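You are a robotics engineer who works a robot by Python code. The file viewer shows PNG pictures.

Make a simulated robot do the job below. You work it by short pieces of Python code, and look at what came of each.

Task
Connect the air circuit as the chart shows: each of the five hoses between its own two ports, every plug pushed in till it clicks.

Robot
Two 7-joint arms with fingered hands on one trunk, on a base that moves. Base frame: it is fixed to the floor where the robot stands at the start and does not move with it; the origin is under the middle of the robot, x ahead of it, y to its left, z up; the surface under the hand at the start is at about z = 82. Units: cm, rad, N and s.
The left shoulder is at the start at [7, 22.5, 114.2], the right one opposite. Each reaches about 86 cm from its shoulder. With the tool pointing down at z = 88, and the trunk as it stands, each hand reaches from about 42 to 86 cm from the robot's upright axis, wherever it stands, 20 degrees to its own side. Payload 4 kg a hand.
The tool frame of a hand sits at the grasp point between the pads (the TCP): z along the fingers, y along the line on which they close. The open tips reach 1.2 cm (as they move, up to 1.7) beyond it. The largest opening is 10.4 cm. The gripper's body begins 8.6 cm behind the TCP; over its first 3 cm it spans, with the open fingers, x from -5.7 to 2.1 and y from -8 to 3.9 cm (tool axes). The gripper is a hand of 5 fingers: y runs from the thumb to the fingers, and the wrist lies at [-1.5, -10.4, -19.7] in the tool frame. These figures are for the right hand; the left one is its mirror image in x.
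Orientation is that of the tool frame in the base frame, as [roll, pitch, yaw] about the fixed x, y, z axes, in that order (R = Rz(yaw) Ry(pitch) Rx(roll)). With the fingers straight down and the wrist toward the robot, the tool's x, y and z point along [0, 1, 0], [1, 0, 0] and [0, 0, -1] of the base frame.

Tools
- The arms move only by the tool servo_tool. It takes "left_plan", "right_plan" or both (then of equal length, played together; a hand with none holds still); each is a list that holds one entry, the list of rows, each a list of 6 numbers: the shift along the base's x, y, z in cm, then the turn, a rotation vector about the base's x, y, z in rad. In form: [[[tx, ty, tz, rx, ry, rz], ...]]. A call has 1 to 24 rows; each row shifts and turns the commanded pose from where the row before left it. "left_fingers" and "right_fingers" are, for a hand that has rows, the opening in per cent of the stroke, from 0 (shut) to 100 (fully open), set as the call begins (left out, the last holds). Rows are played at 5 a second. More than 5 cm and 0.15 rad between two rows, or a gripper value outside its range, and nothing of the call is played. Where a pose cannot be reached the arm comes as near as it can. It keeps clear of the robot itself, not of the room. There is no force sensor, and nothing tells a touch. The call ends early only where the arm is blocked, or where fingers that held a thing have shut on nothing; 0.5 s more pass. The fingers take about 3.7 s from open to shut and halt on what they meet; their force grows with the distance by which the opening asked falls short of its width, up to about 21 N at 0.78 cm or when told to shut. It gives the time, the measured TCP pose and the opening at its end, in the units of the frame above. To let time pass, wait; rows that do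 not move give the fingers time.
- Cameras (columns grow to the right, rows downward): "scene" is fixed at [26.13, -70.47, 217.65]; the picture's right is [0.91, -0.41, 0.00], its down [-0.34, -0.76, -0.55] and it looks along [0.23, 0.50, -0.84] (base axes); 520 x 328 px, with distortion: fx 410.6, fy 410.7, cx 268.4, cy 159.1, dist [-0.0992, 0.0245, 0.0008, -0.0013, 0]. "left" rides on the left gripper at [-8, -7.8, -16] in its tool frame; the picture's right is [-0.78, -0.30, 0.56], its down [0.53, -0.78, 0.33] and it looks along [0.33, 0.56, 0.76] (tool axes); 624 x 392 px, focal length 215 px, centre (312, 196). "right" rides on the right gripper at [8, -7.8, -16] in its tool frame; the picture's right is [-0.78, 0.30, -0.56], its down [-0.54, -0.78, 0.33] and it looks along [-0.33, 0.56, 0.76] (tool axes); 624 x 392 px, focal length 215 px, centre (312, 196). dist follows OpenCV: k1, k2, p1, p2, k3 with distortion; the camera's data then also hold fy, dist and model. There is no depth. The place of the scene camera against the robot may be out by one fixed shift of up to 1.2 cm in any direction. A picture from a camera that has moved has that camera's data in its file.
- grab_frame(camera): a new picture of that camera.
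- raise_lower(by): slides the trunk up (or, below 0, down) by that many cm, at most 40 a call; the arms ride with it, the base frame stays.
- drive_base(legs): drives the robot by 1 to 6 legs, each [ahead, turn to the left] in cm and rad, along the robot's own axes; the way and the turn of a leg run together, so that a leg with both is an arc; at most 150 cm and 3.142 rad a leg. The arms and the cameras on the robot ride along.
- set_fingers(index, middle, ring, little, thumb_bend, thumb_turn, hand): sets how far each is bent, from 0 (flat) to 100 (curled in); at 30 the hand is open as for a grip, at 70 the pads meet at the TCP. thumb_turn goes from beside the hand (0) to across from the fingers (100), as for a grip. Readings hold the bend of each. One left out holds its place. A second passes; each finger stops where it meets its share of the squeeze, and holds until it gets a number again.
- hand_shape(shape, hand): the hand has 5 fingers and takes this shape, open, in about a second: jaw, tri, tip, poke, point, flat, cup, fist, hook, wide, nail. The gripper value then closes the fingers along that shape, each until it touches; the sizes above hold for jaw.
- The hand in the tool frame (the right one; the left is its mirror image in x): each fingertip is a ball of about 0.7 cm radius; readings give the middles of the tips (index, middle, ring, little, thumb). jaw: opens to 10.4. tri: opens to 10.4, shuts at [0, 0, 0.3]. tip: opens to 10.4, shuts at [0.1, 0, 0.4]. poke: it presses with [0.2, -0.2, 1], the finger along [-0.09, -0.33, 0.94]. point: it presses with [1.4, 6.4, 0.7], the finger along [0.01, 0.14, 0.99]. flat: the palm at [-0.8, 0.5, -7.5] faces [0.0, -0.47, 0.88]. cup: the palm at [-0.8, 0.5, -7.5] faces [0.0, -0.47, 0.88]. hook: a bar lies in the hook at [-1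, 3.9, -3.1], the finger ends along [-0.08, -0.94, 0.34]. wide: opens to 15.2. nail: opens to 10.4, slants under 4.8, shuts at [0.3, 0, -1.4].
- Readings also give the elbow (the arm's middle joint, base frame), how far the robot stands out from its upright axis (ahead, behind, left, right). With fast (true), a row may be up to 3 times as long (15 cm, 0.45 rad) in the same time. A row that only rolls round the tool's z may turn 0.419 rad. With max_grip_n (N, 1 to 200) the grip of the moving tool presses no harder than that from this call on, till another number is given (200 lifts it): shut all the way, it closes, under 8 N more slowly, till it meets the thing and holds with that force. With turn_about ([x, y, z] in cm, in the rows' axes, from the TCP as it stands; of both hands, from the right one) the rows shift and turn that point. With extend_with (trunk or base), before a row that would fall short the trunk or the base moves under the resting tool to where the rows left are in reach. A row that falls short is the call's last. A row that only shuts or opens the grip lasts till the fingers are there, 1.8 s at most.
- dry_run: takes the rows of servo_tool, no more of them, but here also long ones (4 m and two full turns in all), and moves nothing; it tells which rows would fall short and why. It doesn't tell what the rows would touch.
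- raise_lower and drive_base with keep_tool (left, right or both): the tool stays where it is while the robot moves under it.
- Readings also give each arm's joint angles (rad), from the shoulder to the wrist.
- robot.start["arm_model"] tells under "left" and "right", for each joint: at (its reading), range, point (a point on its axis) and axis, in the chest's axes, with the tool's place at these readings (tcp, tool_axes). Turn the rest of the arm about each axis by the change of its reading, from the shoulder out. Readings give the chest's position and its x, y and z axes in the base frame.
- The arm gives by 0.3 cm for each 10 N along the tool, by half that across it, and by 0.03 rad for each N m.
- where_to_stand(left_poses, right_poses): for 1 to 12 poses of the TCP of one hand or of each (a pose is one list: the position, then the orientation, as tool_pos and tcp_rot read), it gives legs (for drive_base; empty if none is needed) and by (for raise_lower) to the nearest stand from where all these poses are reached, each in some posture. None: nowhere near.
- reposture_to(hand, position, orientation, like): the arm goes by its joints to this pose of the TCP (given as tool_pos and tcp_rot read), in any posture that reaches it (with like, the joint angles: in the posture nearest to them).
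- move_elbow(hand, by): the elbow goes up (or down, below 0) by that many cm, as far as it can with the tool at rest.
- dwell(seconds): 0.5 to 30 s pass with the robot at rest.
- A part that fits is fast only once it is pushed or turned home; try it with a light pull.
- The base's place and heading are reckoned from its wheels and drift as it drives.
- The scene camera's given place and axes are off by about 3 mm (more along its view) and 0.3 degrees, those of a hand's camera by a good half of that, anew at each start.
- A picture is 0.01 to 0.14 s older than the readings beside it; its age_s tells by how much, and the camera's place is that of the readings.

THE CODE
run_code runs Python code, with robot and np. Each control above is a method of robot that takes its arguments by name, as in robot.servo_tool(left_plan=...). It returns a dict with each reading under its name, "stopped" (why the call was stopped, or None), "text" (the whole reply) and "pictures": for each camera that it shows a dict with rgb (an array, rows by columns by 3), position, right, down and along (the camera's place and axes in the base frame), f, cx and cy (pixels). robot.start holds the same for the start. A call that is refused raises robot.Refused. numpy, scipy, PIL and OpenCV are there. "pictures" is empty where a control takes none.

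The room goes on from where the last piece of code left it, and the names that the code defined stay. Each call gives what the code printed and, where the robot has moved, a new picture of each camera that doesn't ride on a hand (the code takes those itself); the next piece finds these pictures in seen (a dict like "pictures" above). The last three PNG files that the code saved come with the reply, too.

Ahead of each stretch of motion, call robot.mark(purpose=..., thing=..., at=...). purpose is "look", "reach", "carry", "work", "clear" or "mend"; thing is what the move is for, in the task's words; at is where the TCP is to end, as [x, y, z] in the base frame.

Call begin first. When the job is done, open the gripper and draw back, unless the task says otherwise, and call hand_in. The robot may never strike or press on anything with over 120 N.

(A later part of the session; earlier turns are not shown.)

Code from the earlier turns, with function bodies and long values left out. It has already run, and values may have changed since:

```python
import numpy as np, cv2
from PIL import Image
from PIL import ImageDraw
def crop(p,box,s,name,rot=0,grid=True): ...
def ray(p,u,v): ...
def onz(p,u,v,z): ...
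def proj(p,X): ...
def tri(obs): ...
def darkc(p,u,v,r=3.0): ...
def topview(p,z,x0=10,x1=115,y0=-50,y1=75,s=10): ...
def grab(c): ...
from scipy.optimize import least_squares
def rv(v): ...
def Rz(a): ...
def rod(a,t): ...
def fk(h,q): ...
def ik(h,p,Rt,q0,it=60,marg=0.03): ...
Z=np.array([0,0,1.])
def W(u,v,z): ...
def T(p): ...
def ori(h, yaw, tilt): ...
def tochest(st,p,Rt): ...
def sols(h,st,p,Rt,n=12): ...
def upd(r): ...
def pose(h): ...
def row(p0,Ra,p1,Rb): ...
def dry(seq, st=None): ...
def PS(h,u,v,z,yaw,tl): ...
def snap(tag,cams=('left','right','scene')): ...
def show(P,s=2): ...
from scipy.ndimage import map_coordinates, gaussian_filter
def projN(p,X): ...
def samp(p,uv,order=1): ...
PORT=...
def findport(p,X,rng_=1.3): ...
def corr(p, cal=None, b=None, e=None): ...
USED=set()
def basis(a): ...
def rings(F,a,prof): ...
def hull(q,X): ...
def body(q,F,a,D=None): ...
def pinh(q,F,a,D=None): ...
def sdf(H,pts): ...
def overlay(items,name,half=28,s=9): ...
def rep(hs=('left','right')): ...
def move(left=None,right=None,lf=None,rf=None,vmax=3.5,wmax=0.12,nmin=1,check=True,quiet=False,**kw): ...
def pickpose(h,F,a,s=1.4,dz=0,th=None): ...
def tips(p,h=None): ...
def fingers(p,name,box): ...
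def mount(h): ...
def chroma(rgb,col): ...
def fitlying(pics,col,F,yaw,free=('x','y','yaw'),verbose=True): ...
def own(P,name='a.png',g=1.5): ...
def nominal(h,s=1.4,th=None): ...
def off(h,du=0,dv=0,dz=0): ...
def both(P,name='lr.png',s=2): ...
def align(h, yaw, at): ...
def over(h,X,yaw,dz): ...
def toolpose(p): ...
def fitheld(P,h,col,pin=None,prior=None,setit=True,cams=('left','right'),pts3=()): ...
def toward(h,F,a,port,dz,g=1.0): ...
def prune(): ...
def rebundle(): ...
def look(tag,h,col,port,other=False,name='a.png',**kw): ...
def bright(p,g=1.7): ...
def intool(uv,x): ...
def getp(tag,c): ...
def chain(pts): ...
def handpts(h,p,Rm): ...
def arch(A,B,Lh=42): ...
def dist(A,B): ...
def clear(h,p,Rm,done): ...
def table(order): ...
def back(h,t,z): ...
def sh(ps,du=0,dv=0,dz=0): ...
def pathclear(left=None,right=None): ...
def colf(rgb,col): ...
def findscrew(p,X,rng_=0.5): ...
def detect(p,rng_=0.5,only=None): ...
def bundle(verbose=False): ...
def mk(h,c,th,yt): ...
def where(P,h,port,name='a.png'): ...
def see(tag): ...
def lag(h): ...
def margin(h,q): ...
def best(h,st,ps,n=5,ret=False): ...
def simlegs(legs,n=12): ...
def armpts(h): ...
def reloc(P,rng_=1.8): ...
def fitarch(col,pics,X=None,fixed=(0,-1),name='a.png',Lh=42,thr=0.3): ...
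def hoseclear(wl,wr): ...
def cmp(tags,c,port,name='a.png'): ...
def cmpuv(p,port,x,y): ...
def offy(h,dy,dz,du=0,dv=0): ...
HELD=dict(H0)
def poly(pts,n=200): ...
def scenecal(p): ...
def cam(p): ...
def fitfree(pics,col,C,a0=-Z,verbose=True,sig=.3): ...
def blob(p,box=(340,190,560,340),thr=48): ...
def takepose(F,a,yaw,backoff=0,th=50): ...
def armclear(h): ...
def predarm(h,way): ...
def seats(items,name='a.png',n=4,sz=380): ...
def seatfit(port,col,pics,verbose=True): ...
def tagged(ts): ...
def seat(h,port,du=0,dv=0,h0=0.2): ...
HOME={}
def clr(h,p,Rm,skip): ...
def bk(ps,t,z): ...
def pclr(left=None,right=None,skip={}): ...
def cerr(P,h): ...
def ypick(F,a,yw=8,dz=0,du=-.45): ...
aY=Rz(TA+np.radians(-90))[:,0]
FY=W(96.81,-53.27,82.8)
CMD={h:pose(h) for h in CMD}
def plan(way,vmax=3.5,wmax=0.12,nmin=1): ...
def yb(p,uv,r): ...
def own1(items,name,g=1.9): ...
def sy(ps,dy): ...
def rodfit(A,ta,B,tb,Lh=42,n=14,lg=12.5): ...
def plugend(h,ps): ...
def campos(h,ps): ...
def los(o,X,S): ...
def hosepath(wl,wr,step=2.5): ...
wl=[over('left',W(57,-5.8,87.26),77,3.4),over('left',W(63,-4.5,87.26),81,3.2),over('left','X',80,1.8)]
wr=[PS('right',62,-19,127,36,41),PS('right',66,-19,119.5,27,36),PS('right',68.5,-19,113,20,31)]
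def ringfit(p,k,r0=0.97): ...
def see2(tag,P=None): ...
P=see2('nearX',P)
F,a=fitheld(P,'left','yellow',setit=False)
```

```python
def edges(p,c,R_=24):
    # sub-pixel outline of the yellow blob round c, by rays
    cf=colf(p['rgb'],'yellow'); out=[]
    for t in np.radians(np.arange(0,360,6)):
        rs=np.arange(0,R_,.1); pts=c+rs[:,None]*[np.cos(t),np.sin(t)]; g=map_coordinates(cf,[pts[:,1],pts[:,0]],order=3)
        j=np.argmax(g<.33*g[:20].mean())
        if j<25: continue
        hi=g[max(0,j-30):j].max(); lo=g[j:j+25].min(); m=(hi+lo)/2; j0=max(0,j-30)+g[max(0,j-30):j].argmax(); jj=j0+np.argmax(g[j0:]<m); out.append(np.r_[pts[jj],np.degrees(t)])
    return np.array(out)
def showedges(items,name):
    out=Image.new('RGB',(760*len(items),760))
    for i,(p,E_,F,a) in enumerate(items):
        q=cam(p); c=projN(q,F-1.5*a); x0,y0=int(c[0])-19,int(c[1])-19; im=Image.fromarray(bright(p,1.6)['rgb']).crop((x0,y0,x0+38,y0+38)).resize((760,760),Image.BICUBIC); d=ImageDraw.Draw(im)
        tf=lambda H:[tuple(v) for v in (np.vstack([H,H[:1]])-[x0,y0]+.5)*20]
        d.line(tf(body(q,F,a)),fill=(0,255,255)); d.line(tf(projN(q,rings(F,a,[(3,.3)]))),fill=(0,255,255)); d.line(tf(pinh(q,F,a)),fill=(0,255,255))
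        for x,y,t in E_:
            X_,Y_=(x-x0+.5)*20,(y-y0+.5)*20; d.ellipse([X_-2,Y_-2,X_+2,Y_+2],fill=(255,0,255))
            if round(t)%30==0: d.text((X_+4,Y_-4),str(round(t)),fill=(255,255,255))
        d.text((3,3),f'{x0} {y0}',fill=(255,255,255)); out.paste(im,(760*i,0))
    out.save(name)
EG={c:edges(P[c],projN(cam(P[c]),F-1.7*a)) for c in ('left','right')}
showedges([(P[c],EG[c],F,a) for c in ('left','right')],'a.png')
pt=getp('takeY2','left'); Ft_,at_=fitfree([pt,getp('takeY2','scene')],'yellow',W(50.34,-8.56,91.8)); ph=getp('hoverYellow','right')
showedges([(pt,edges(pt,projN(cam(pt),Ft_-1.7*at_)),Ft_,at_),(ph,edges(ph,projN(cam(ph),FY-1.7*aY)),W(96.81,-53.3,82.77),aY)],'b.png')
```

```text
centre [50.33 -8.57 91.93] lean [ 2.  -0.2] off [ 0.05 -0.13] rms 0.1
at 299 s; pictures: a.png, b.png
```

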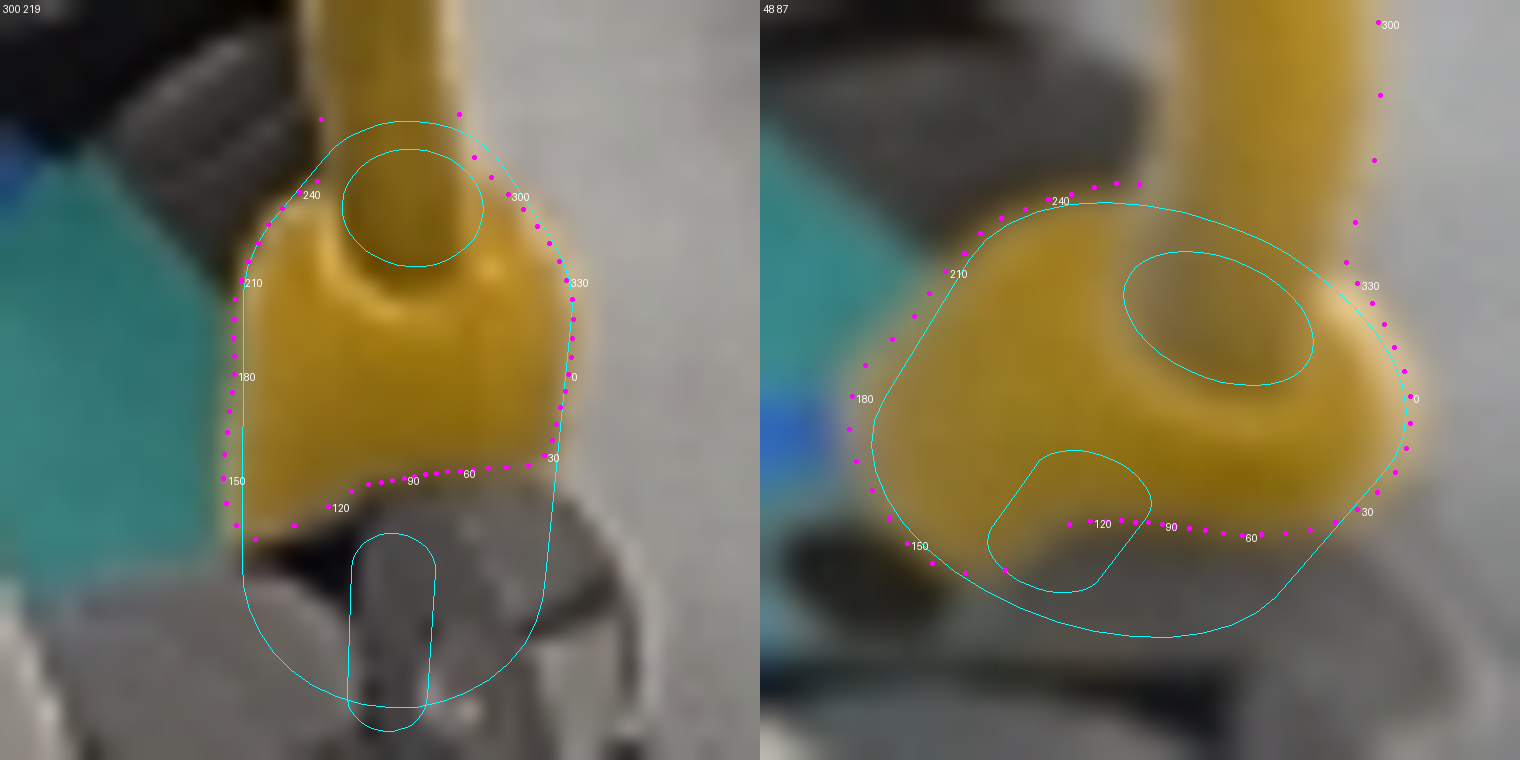

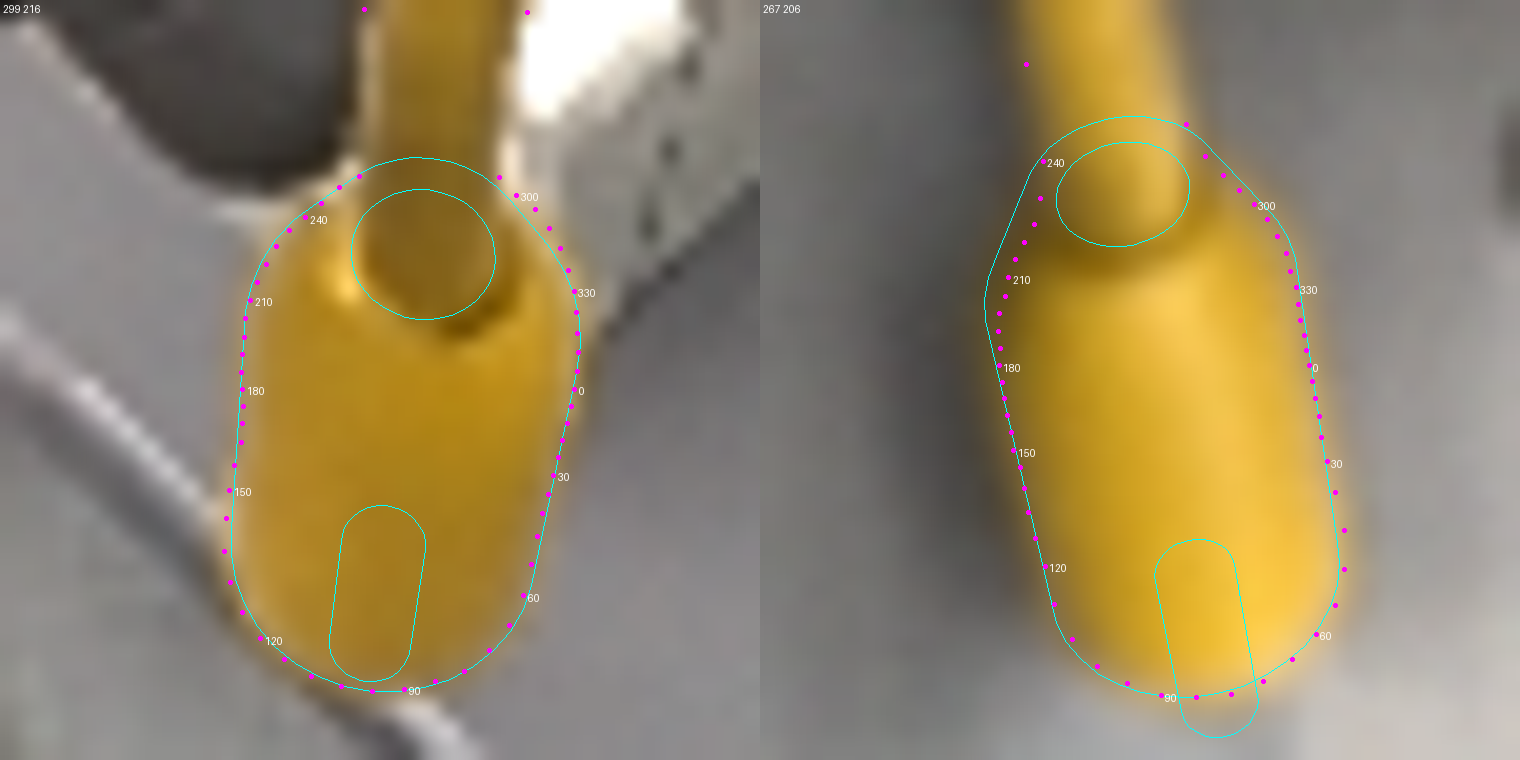

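```python
def edgefit(P,h,port,rng,name='a.png',setit=True,pin=None):
    tp,tR=toolpose(P[h]); F0,a0=HELD[h]; _,b1,b2=basis(a0); C0=F0-1.5*a0; EG={}
    for c in rng:
        E_=edges(P[c],projN(cam(P[c]),tp+tR@(F0-1.7*a0))); EG[c]=E_[np.any([((E_[:,2]-lo+.5)%360)<=((hi-lo)%360)+1 for lo,hi in rng[c]],0)]
    def un(x):
        a=a0+x[3]*b1+x[4]*b2; a/=np.linalg.norm(a); return C0+x[:3]+1.5*a,a
    def res(x):
        Ft,at=un(x); F,a=tp+tR@Ft,tR@at
        return np.r_[np.concatenate([(sdf(body(cam(P[c]),F,a),EG[c][:,:2])-x[5+(c=='right')])/.3 for c in EG]+[(projN(cam(P[c]),F+1.2*a)-uv)/.3 for c,uv in (pin or {}).items()]),x/[.25,.1,.25,.2,.2,.15,.15]]
    o=least_squares(res,np.zeros(7),loss='soft_l1'); Ft,at=un(o.x); F,a=tp+tR@Ft,tR@at
    cov=np.linalg.inv(o.jac.T@o.jac); tf=lambda x:T(tR@(un(x)[0]+1.2*un(x)[1])); J=np.stack([(tf(o.x+e*1e-3)-tf(o.x))/1e-3 for e in np.eye(7)],1)
    print('in tool',(Ft-1.5*at).round(2),'theta',np.degrees(np.arctan2(at[2],abs(at[0]))).round(1),'ytilt',np.degrees(np.arcsin(at[1])).round(1),'tip-port',T(F+1.2*a-PORT[port]).round(2),'+-',np.sqrt(np.diag(J@cov@J.T)).round(2),'lean',np.degrees(T(a)[:2]).round(1),'off',o.x[5:].round(2),'rms',(np.sqrt((o.fun**2).mean())*.3).round(2))
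    if setit: HELD[h]=(Ft,at)
    showedges([(P[c],EG[c],F,a) for c in EG],name); return F,a
RG={'left':[(144,234),(306,24)],'right':[(144,252),(336,24)]}
F,a=edgefit(P,'left','X',RG)
```

```text
in tool [-0.05 -0.08  0.46] theta 51.8 ytilt -4.9 tip-port [ 0.15 -0.06  1.89] +- [0.03 0.03 0.05] lean [ 3.4 -2.5] off [0.15 0.45] rms 0.21
at 299 s; pictures: a.png
```

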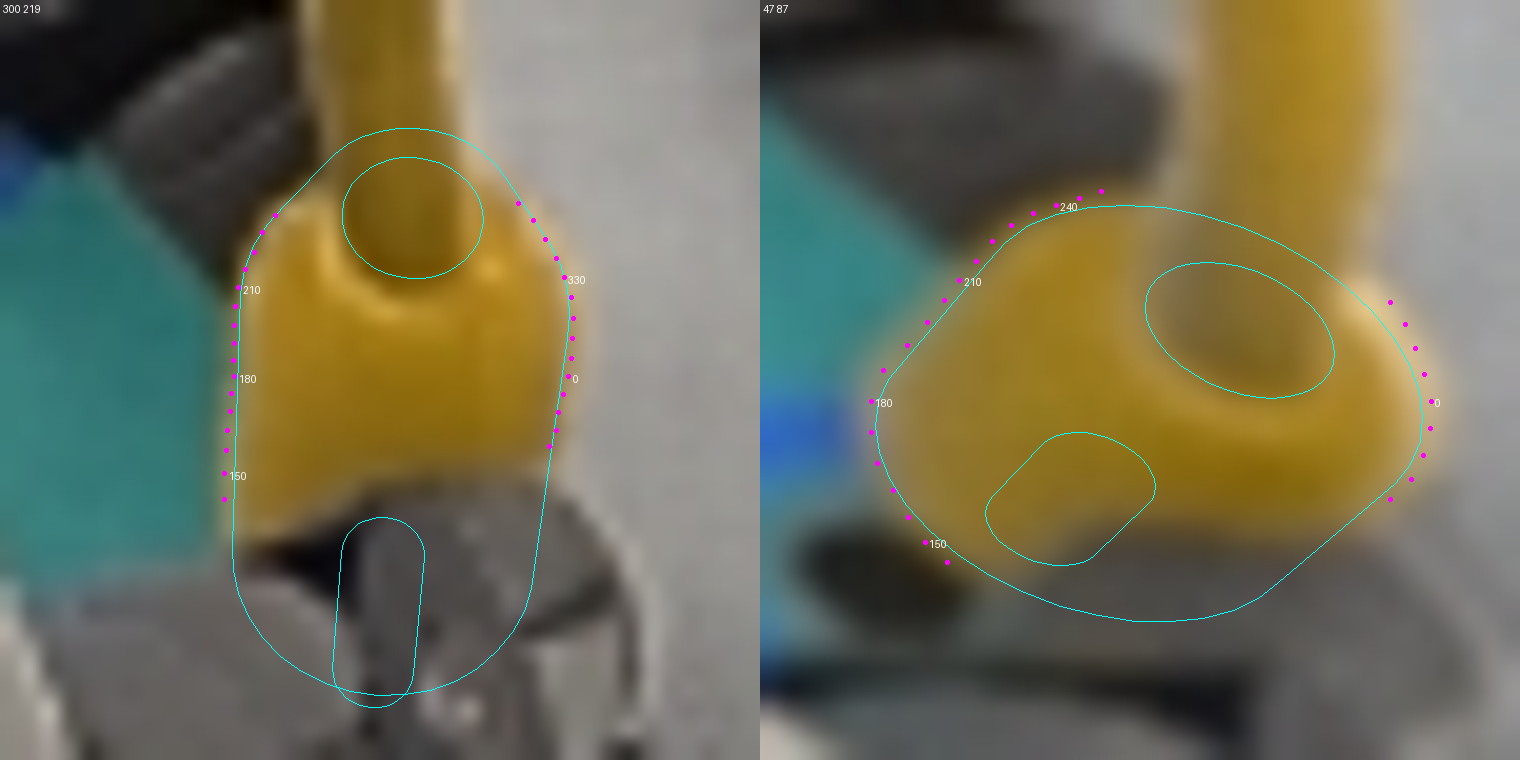

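```python
def yawed(ps,X,d): Rr=Rz(np.radians(d)); return (X+Rr@(ps[0]-X),Rr@ps[1])
tg=toward('left',F,a,'X',0.35,0.85)
opts=[(d,clr('left',*sh(yawed(tg,PORT['X'],d),0,0,-1.8),'X')) for d in (0,-2,-4,-6,-8)]; print(opts)
d=max(opts,key=lambda o:min(o[1][:2]))[0]; tg=yawed(tg,PORT['X'],d); print(d)
move(left=tg,vmax=.6,wmax=.04)
P=see2('nearX2'); F,a=edgefit(P,'left','X',RG); both(P)
```

```text
[(0, (np.float64(0.9), np.float64(0.3), np.float64(1.4))), (-2, (np.float64(0.9), np.float64(0.4), np.float64(1.5))), (-4, (np.float64(0.9), np.float64(0.5), np.float64(1.6))), (-6, (np.float64(0.9), np.float64(0.7), np.float64(1.7))), (-8, (np.float64(0.9), np.float64(0.7), np.float64(1.9)))]
-6
rows 5 t 303.1 chest z 132.03
left T [66.11 -3.36 90.44] err [-0.    0.02 -0.06] rot err [ 5. -3.  3.] w 0.82 tips [-0.11, 1.17, 0.39] [-0.01, -1.17, 0.24] q [0.62, 0.24, -1.23, 1.54, -0.31, -1.52, 2.41] elb [ 29.  12. 106.]
left A (array([-0.04,  0.12]), np.float64(-0.002), np.int64(30)); left B (array([-0.04,  0.16]), np.float64(0.0), np.int64(16)); left OUT (array([-0.03,  0.1 ]), np.float64(-0.005), np.int64(26)); right A (array([ 0.02, -0.03]), np.float64(0.005), np.int64(29)); right B (array([-0.03, -0.01]), np.float64(0.004), np.int64(18)); right L (array([0.04, 0.03]), np.float64(0.001), np.int64(21)); 
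kept [['s1', 'A', 'B', 'OUT'], ['s4', 'A', 'B', 'L']]
in tool [-0.03 -0.13  0.48] theta 51.5 ytilt -1.8 tip-port [0.04 0.15 0.29] +- [0.03 0.03 0.05] lean [1.2 2.7] off [0.19 0.76] rms 0.62
at 303 s; pictures: scene, a.png, lr.png
```

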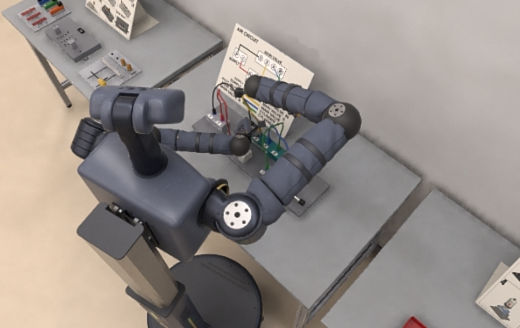

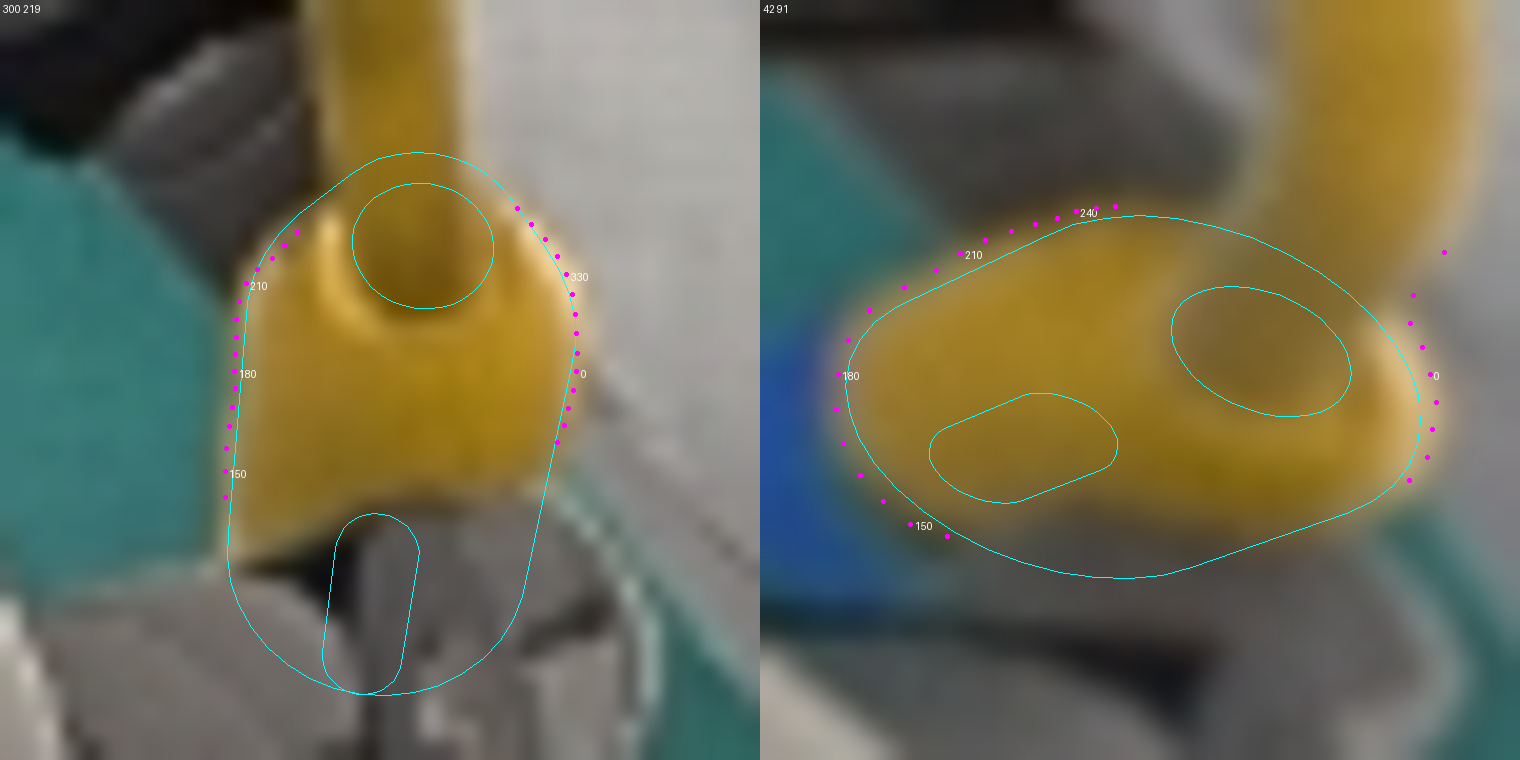

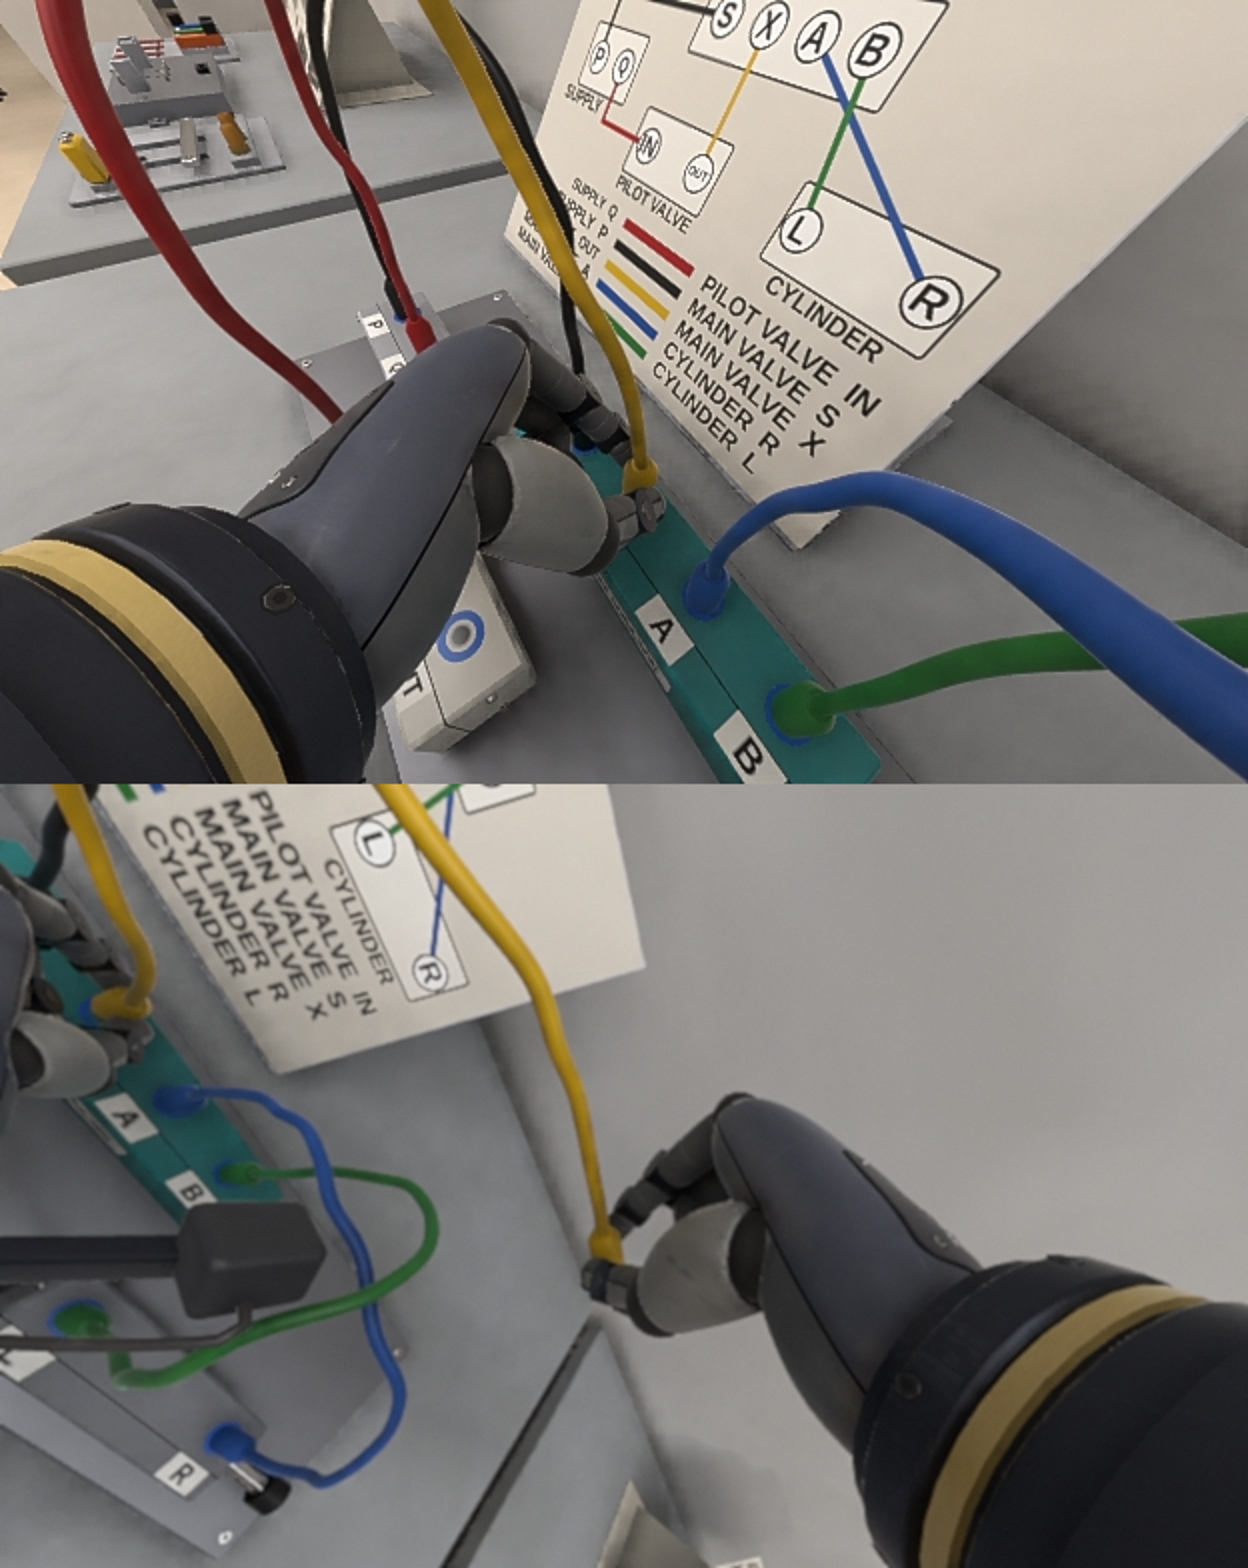

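```python
RG={'left':[(144,234),(306,24)],'right':[(144,252),(354,24)]}
F,a=edgefit(P,'left','X',RG)
P=see2('nearX3'); F,a=edgefit(P,'left','X',RG); cmp(['nearX','nearX2','nearX3'],None,'X','b.png')
```

```text
in tool [-0.02 -0.13  0.48] theta 51.2 ytilt -1.8 tip-port [0.03 0.15 0.28] +- [0.03 0.03 0.05] lean [0.9 2.8] off [0.2  0.62] rms 0.29
left A (array([-0.04,  0.11]), np.float64(-0.002), np.int64(30)); left B (array([-0.04,  0.14]), np.float64(0.0), np.int64(17)); left OUT (array([-0.03,  0.09]), np.float64(-0.005), np.int64(25)); right A (array([ 0.02, -0.03]), np.float64(0.005), np.int64(29)); right B (array([-0.04, -0.02]), np.float64(0.004), np.int64(18)); right L (array([0.04, 0.03]), np.float64(0.0), np.int64(24)); 
kept [['s1', 'A', 'B', 'OUT'], ['s4', 'A', 'B', 'L']]
in tool [ 0.01 -0.12  0.54] theta 51.3 ytilt -1.5 tip-port [0.05 0.17 0.23] +- [0.03 0.03 0.05] lean [1.1 3.1] off [0.21 0.66] rms 0.28
at 303 s; pictures: a.png, b.png
```

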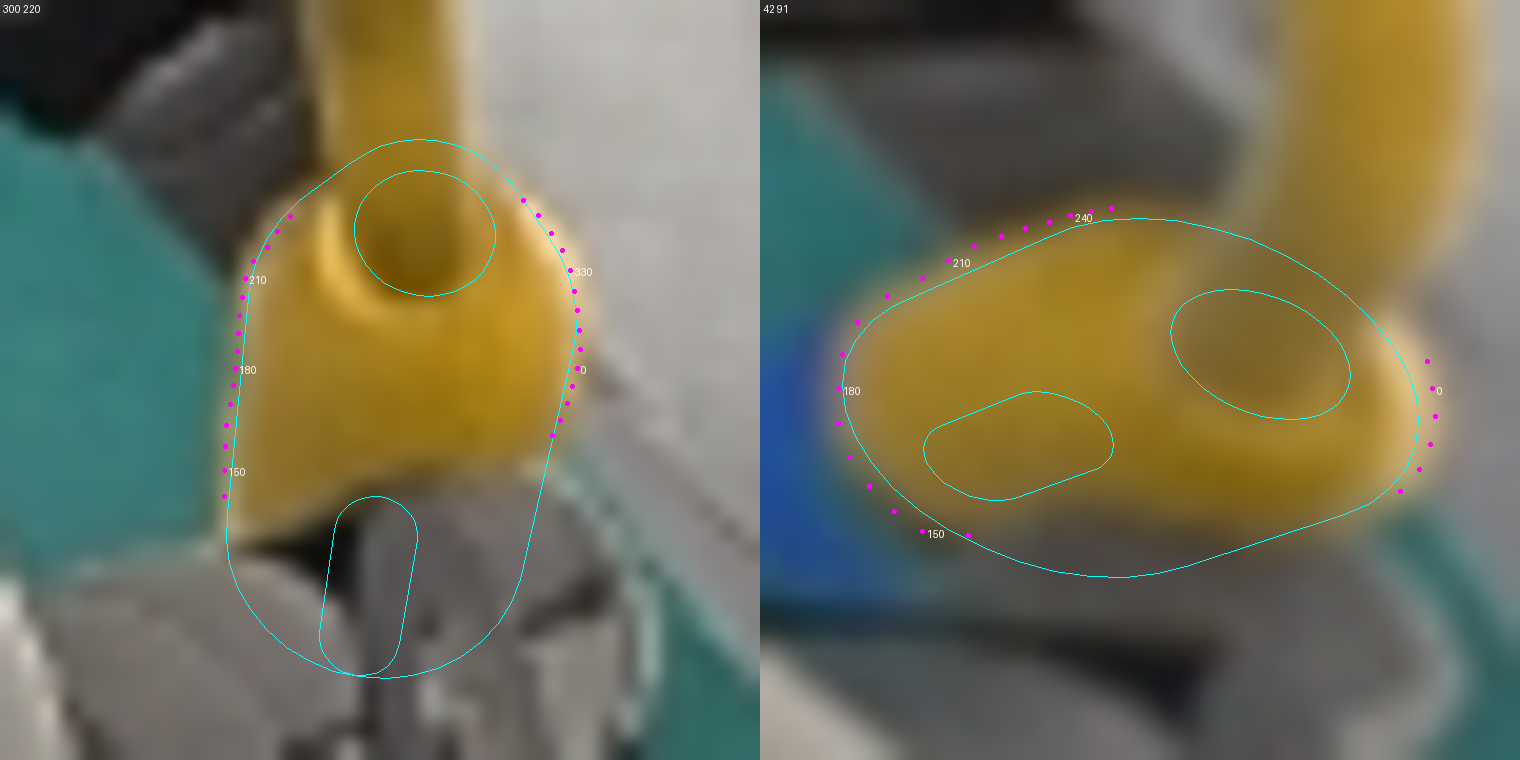

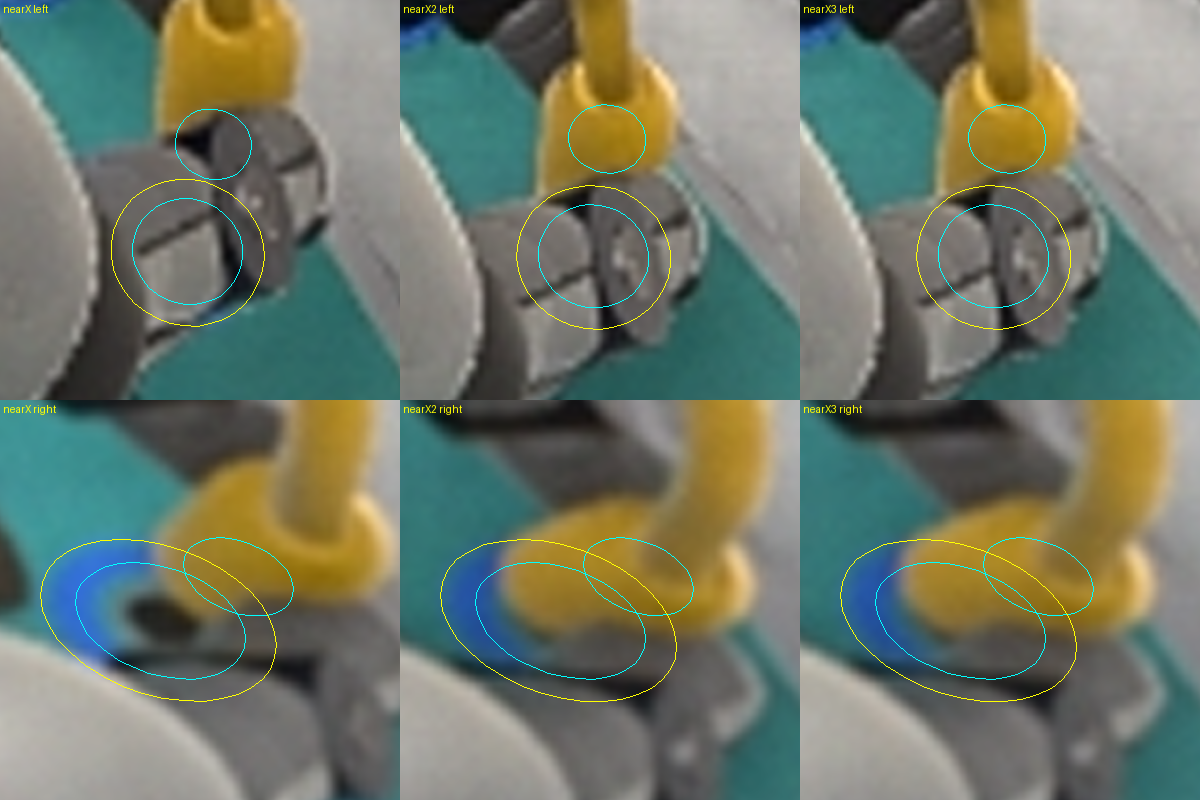

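```python
robot.mark(purpose="work",thing="push yellow hose plug into port X",at=off('left',-.04,-.15,-2.4)[0].round(1).tolist())
move(left=[off('left',-.04,-.16,-0.15),off('left',-.04,-.13,-1.36)],vmax=0.4)
P=see2('inX'); where(P,'left','X'); print(lag('left')); edgefit(P,'left','X',RG,setit=False); cmp(['nearX3','inX'],None,'X','b.png')
```

```text
rows 5 t 304.5 chest z 132.06
left T [66.   -3.49 89.5 ] err [-0.08  0.02  0.36] rot err [ 2. -8.  2.] w 0.8 tips [-0.11, 1.17, 0.39] [-0.01, -1.17, 0.24] q [0.61, 0.23, -1.24, 1.51, -0.33, -1.49, 2.43] elb [ 29.  12. 105.]
left A (array([ 0.03, -0.02]), np.float64(-0.001), np.int64(30)); left B (array([ 0.05, -0.04]), np.float64(-0.003), np.int64(29)); left OUT (array([ 0.01, -0.02]), np.float64(-0.002), np.int64(20)); right A (array([-0.08, -0.04]), np.float64(0.003), np.int64(29)); right L (array([-0.05, -0.01]), np.float64(0.001), np.int64(16)); 
kept [['s1', 'A', 'B', 'OUT'], ['s4', 'A', 'L']]
tip-port [ 0.07 -0.04 -0.71] lean [1.4 3.1]
0.3568268309516043
in tool [-0.07 -0.15  0.41] theta 51.1 ytilt -0.2 tip-port [ 0.05 -0.01 -0.56] +- [0.03 0.02 0.05] lean [1.6 4.4] off [0.21 0.71] rms 0.26
at 305 s; pictures: scene, a.png, b.png
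```

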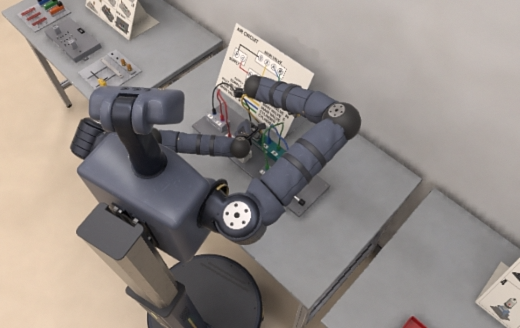

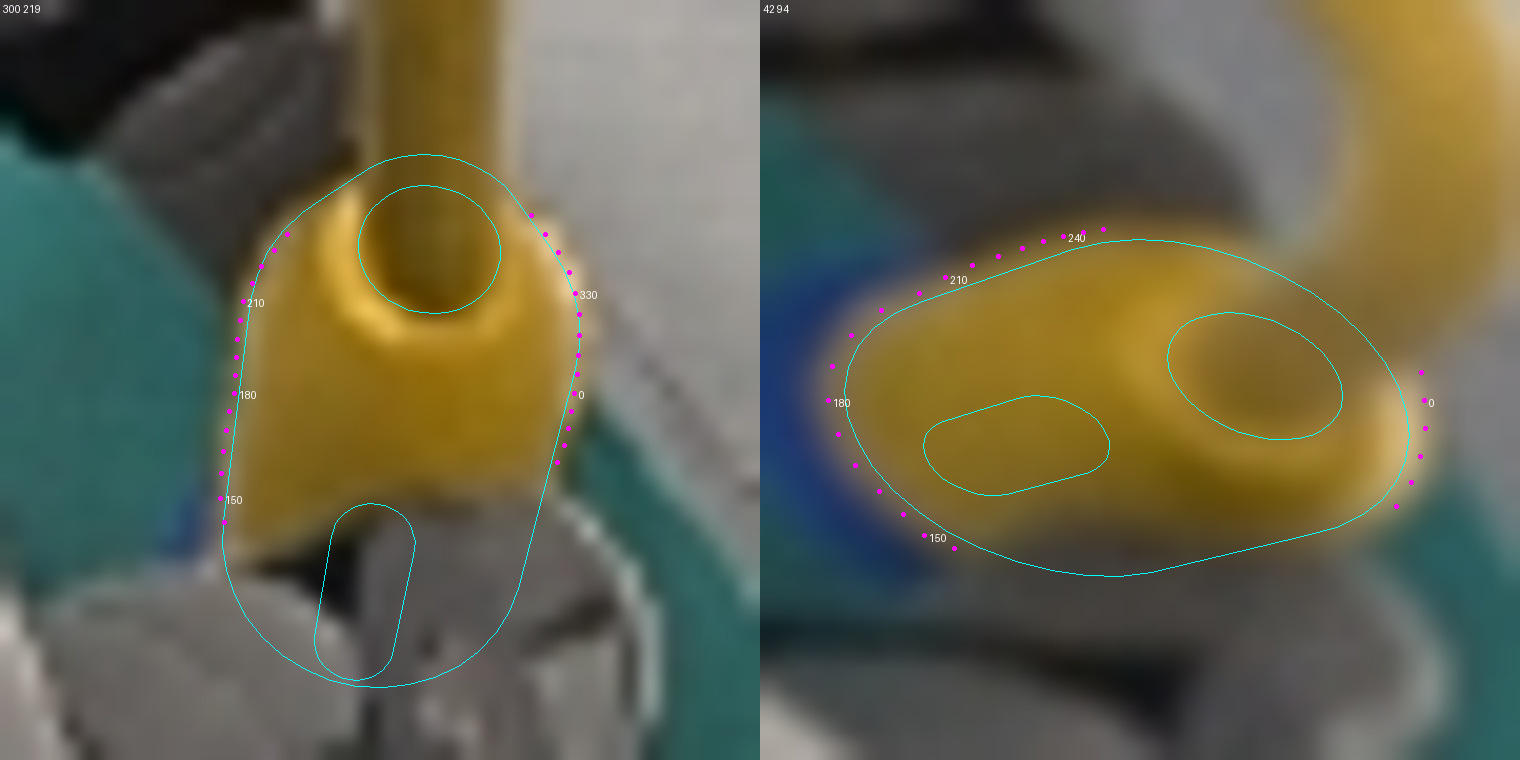

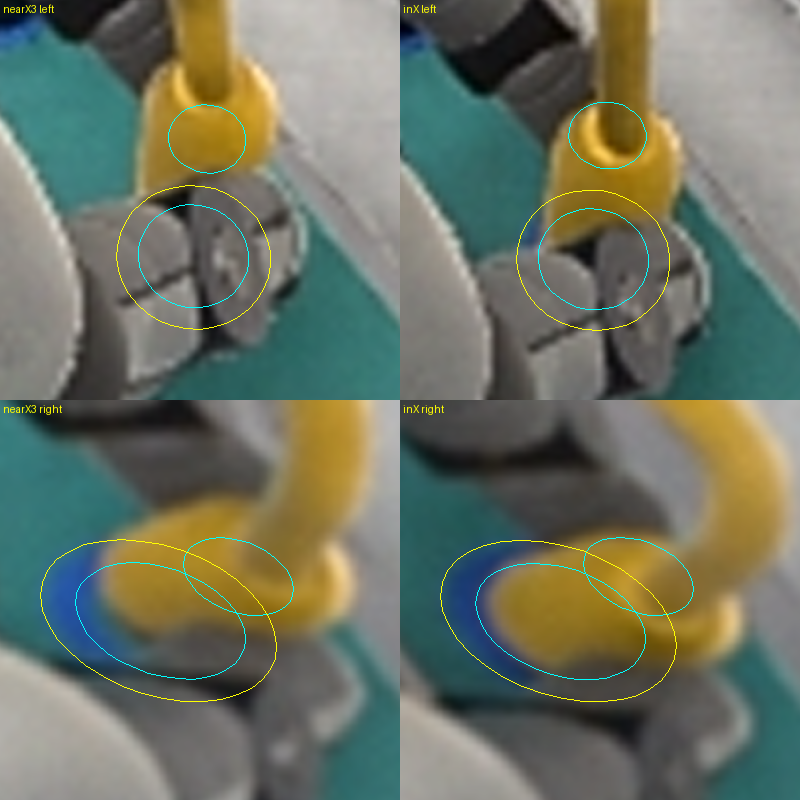

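```python
move(left=offy('left',-0.04,-1.25),vmax=0.4)
P=see2('pressX'); where(P,'left','X'); print(lag('left')); edgefit(P,'left','X',RG,setit=False); cmp(['nearX3','inX','pressX'],None,'X','b.png'); HOME['left']=CMD['left']
```

```text
rows 5 t 306.3 chest z 132.11
left T [66.17 -3.58 88.79] err [ 0.1  -0.02  0.9 ] rot err [  4. -19.   4.] w 0.86 tips [-0.11, 1.17, 0.39] [-0.21, -1.24, 0.28] q [0.61, 0.22, -1.26, 1.48, -0.33, -1.47, 2.46] elb [ 29.  12. 106.]
left A (array([-0.02,  0.  ]), np.float64(-0.003), np.int64(30)); left B (array([-0.01,  0.01]), np.float64(-0.004), np.int64(28)); left OUT (array([ 0.01, -0.  ]), np.float64(-0.001), np.int64(18)); right A (array([ 0.05, -0.09]), np.float64(0.009), np.int64(29)); right L (array([ 0.08, -0.08]), np.float64(0.0), np.int64(14)); 
kept [['s1', 'A', 'B', 'OUT'], ['s4', 'A', 'L']]
tip-port [ 0.1   0.04 -1.44] lean [1.9 3.2]
0.8968268309516105
in tool [-0.22 -0.1   0.24] theta 51.0 ytilt -2.1 tip-port [ 0.06  0.02 -1.06] +- [0.03 0.03 0.05] lean [1.5 2.7] off [0.18 0.58] rms 0.23
at 307 s; pictures: scene, a.png, b.png
```

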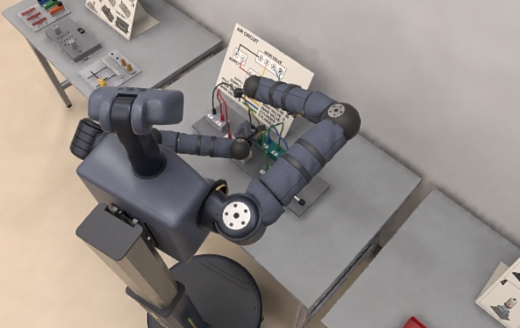

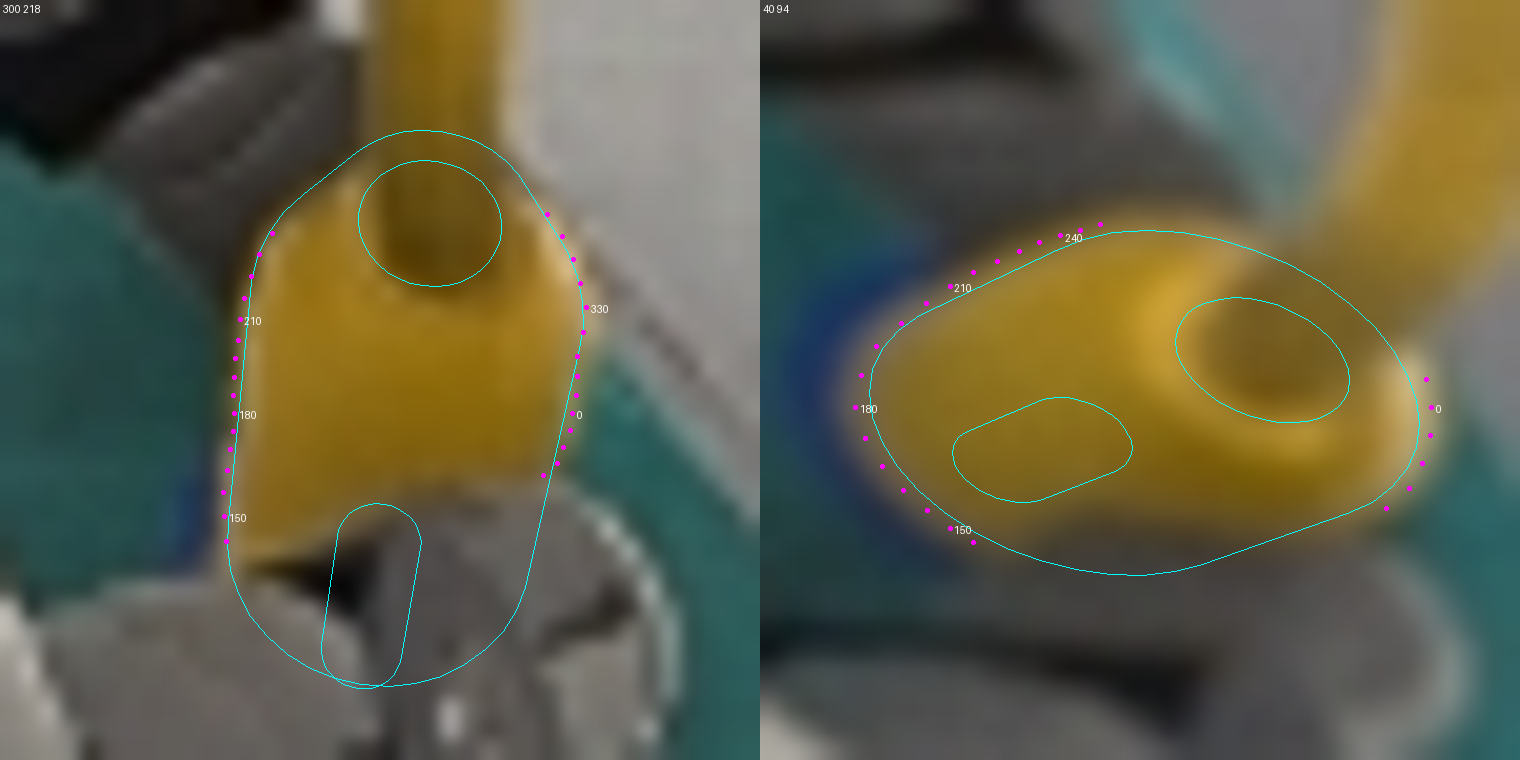

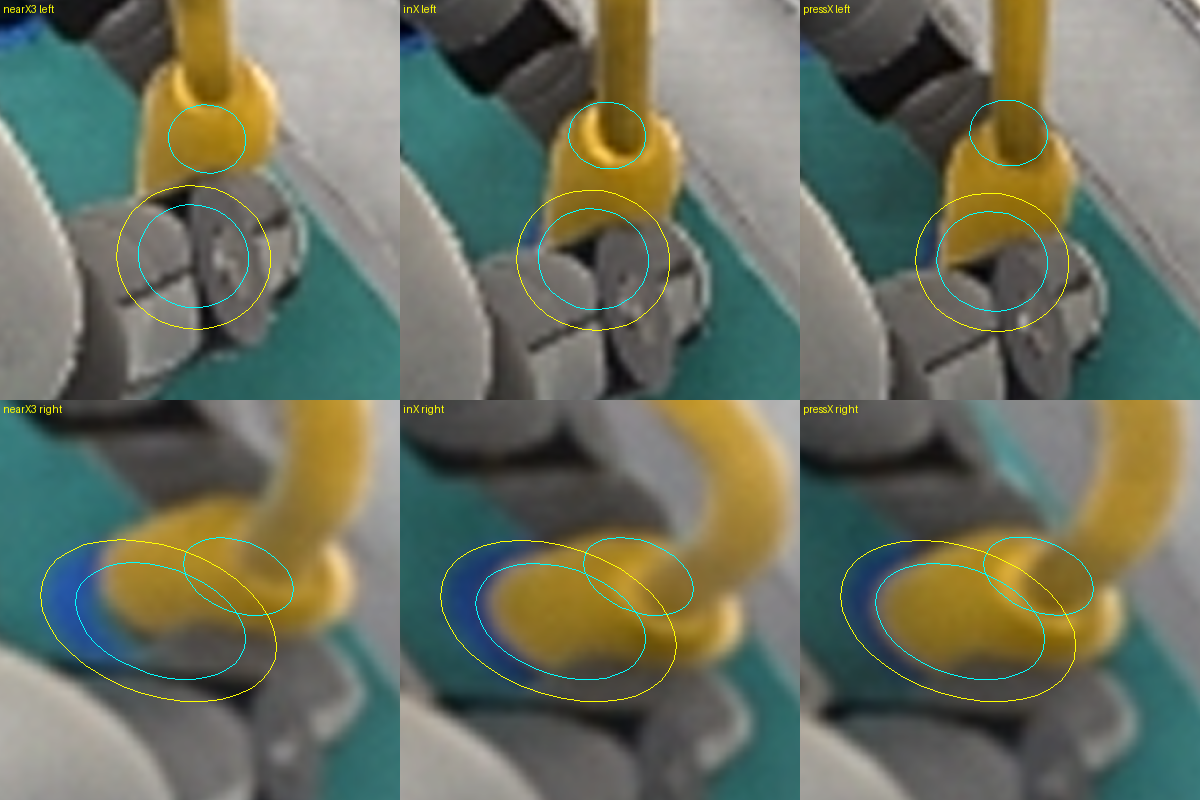

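```python
move(left=offy('left',0.15,min(1.45,lag('left')+0.52)),vmax=0.45)
P=see2('pullX'); where(P,'left','X'); print(lag('left')); edgefit(P,'left','X',RG,setit=False)
if lag('left')<-0.12:
    move(left=sh(HOME['left'],0.0,0.04,-0.12),vmax=.45)
    P=see2('push2X'); where(P,'left','X'); print(lag('left')); edgefit(P,'left','X',RG,setit=False); cmp(['inX','pressX','pullX','push2X'],None,'X','b.png')
else: cmp(['inX','pressX','pullX'],None,'X','b.png')
```

```text
rows 5 t 308.0 chest z 131.94
left T [66.16 -3.56 89.07] err [ 0.06 -0.14 -0.24] rot err [1. 0. 4.] w 0.85 tips [-0.11, 1.17, 0.39] [0.0, -1.18, 0.32] q [0.61, 0.23, -1.25, 1.5, -0.31, -1.49, 2.44] elb [ 29.  12. 106.]
left A (array([0.08, 0.1 ]), np.float64(-0.006), np.int64(30)); left B (array([0.11, 0.11]), np.float64(-0.003), np.int64(25)); left OUT (array([0.1, 0.1]), np.float64(-0.001), np.int64(19)); right A (array([0.03, 0.02]), np.float64(0.004), np.int64(29)); 
kept [['s1', 'A', 'B', 'OUT'], ['s4', 'A']]
tip-port [ 0.09  0.07 -1.21] lean [0.9 3.2]
-0.2400000000000091
in tool [ 0.01 -0.14  0.49] theta 52.2 ytilt -2.1 tip-port [ 0.08  0.02 -1.17] +- [0.03 0.03 0.05] lean [1.6 2.3] off [0.28 0.64] rms 0.24
rows 5 t 309.6 chest z 132.05
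left T [66.17 -3.51 88.88] err [0.11 0.01 1.11] rot err [  3. -21.   2.] w 0.9 tips [-0.11, 1.17, 0.39] [-0.08, -1.18, 0.28] q [0.6, 0.22, -1.25, 1.48, -0.34, -1.47, 2.45] elb [ 29.  12. 105.]
left A (array([-0.06, -0.05]), np.float64(-0.004), np.int64(30)); left B (array([-0.06, -0.06]), np.float64(-0.001), np.int64(27)); left OUT (array([-0.04, -0.04]), np.float64(-0.001), np.int64(18)); right A (array([-0.04,  0.01]), np.float64(0.005), np.int64(29)); right B (array([-0.08,  0.05]), np.float64(0.002), np.int64(17)); right L (array([0.01, 0.05]), np.float64(0.001), np.int64(15)); 
kept [['s1', 'A', 'B', 'OUT'], ['s4', 'A', 'B', 'L']]
tip-port [ 0.14  0.05 -1.43] lean [2.1 3.2]
1.1068268309516043
in tool [-0.17 -0.09  0.28] theta 51.1 ytilt -2.6 tip-port [ 0.1   0.02 -1.12] +- [0.03 0.03 0.05] lean [1.7 2.2] off [0.27 0.61] rms 0.25
at 310 s; pictures: scene, a.png, b.png
```

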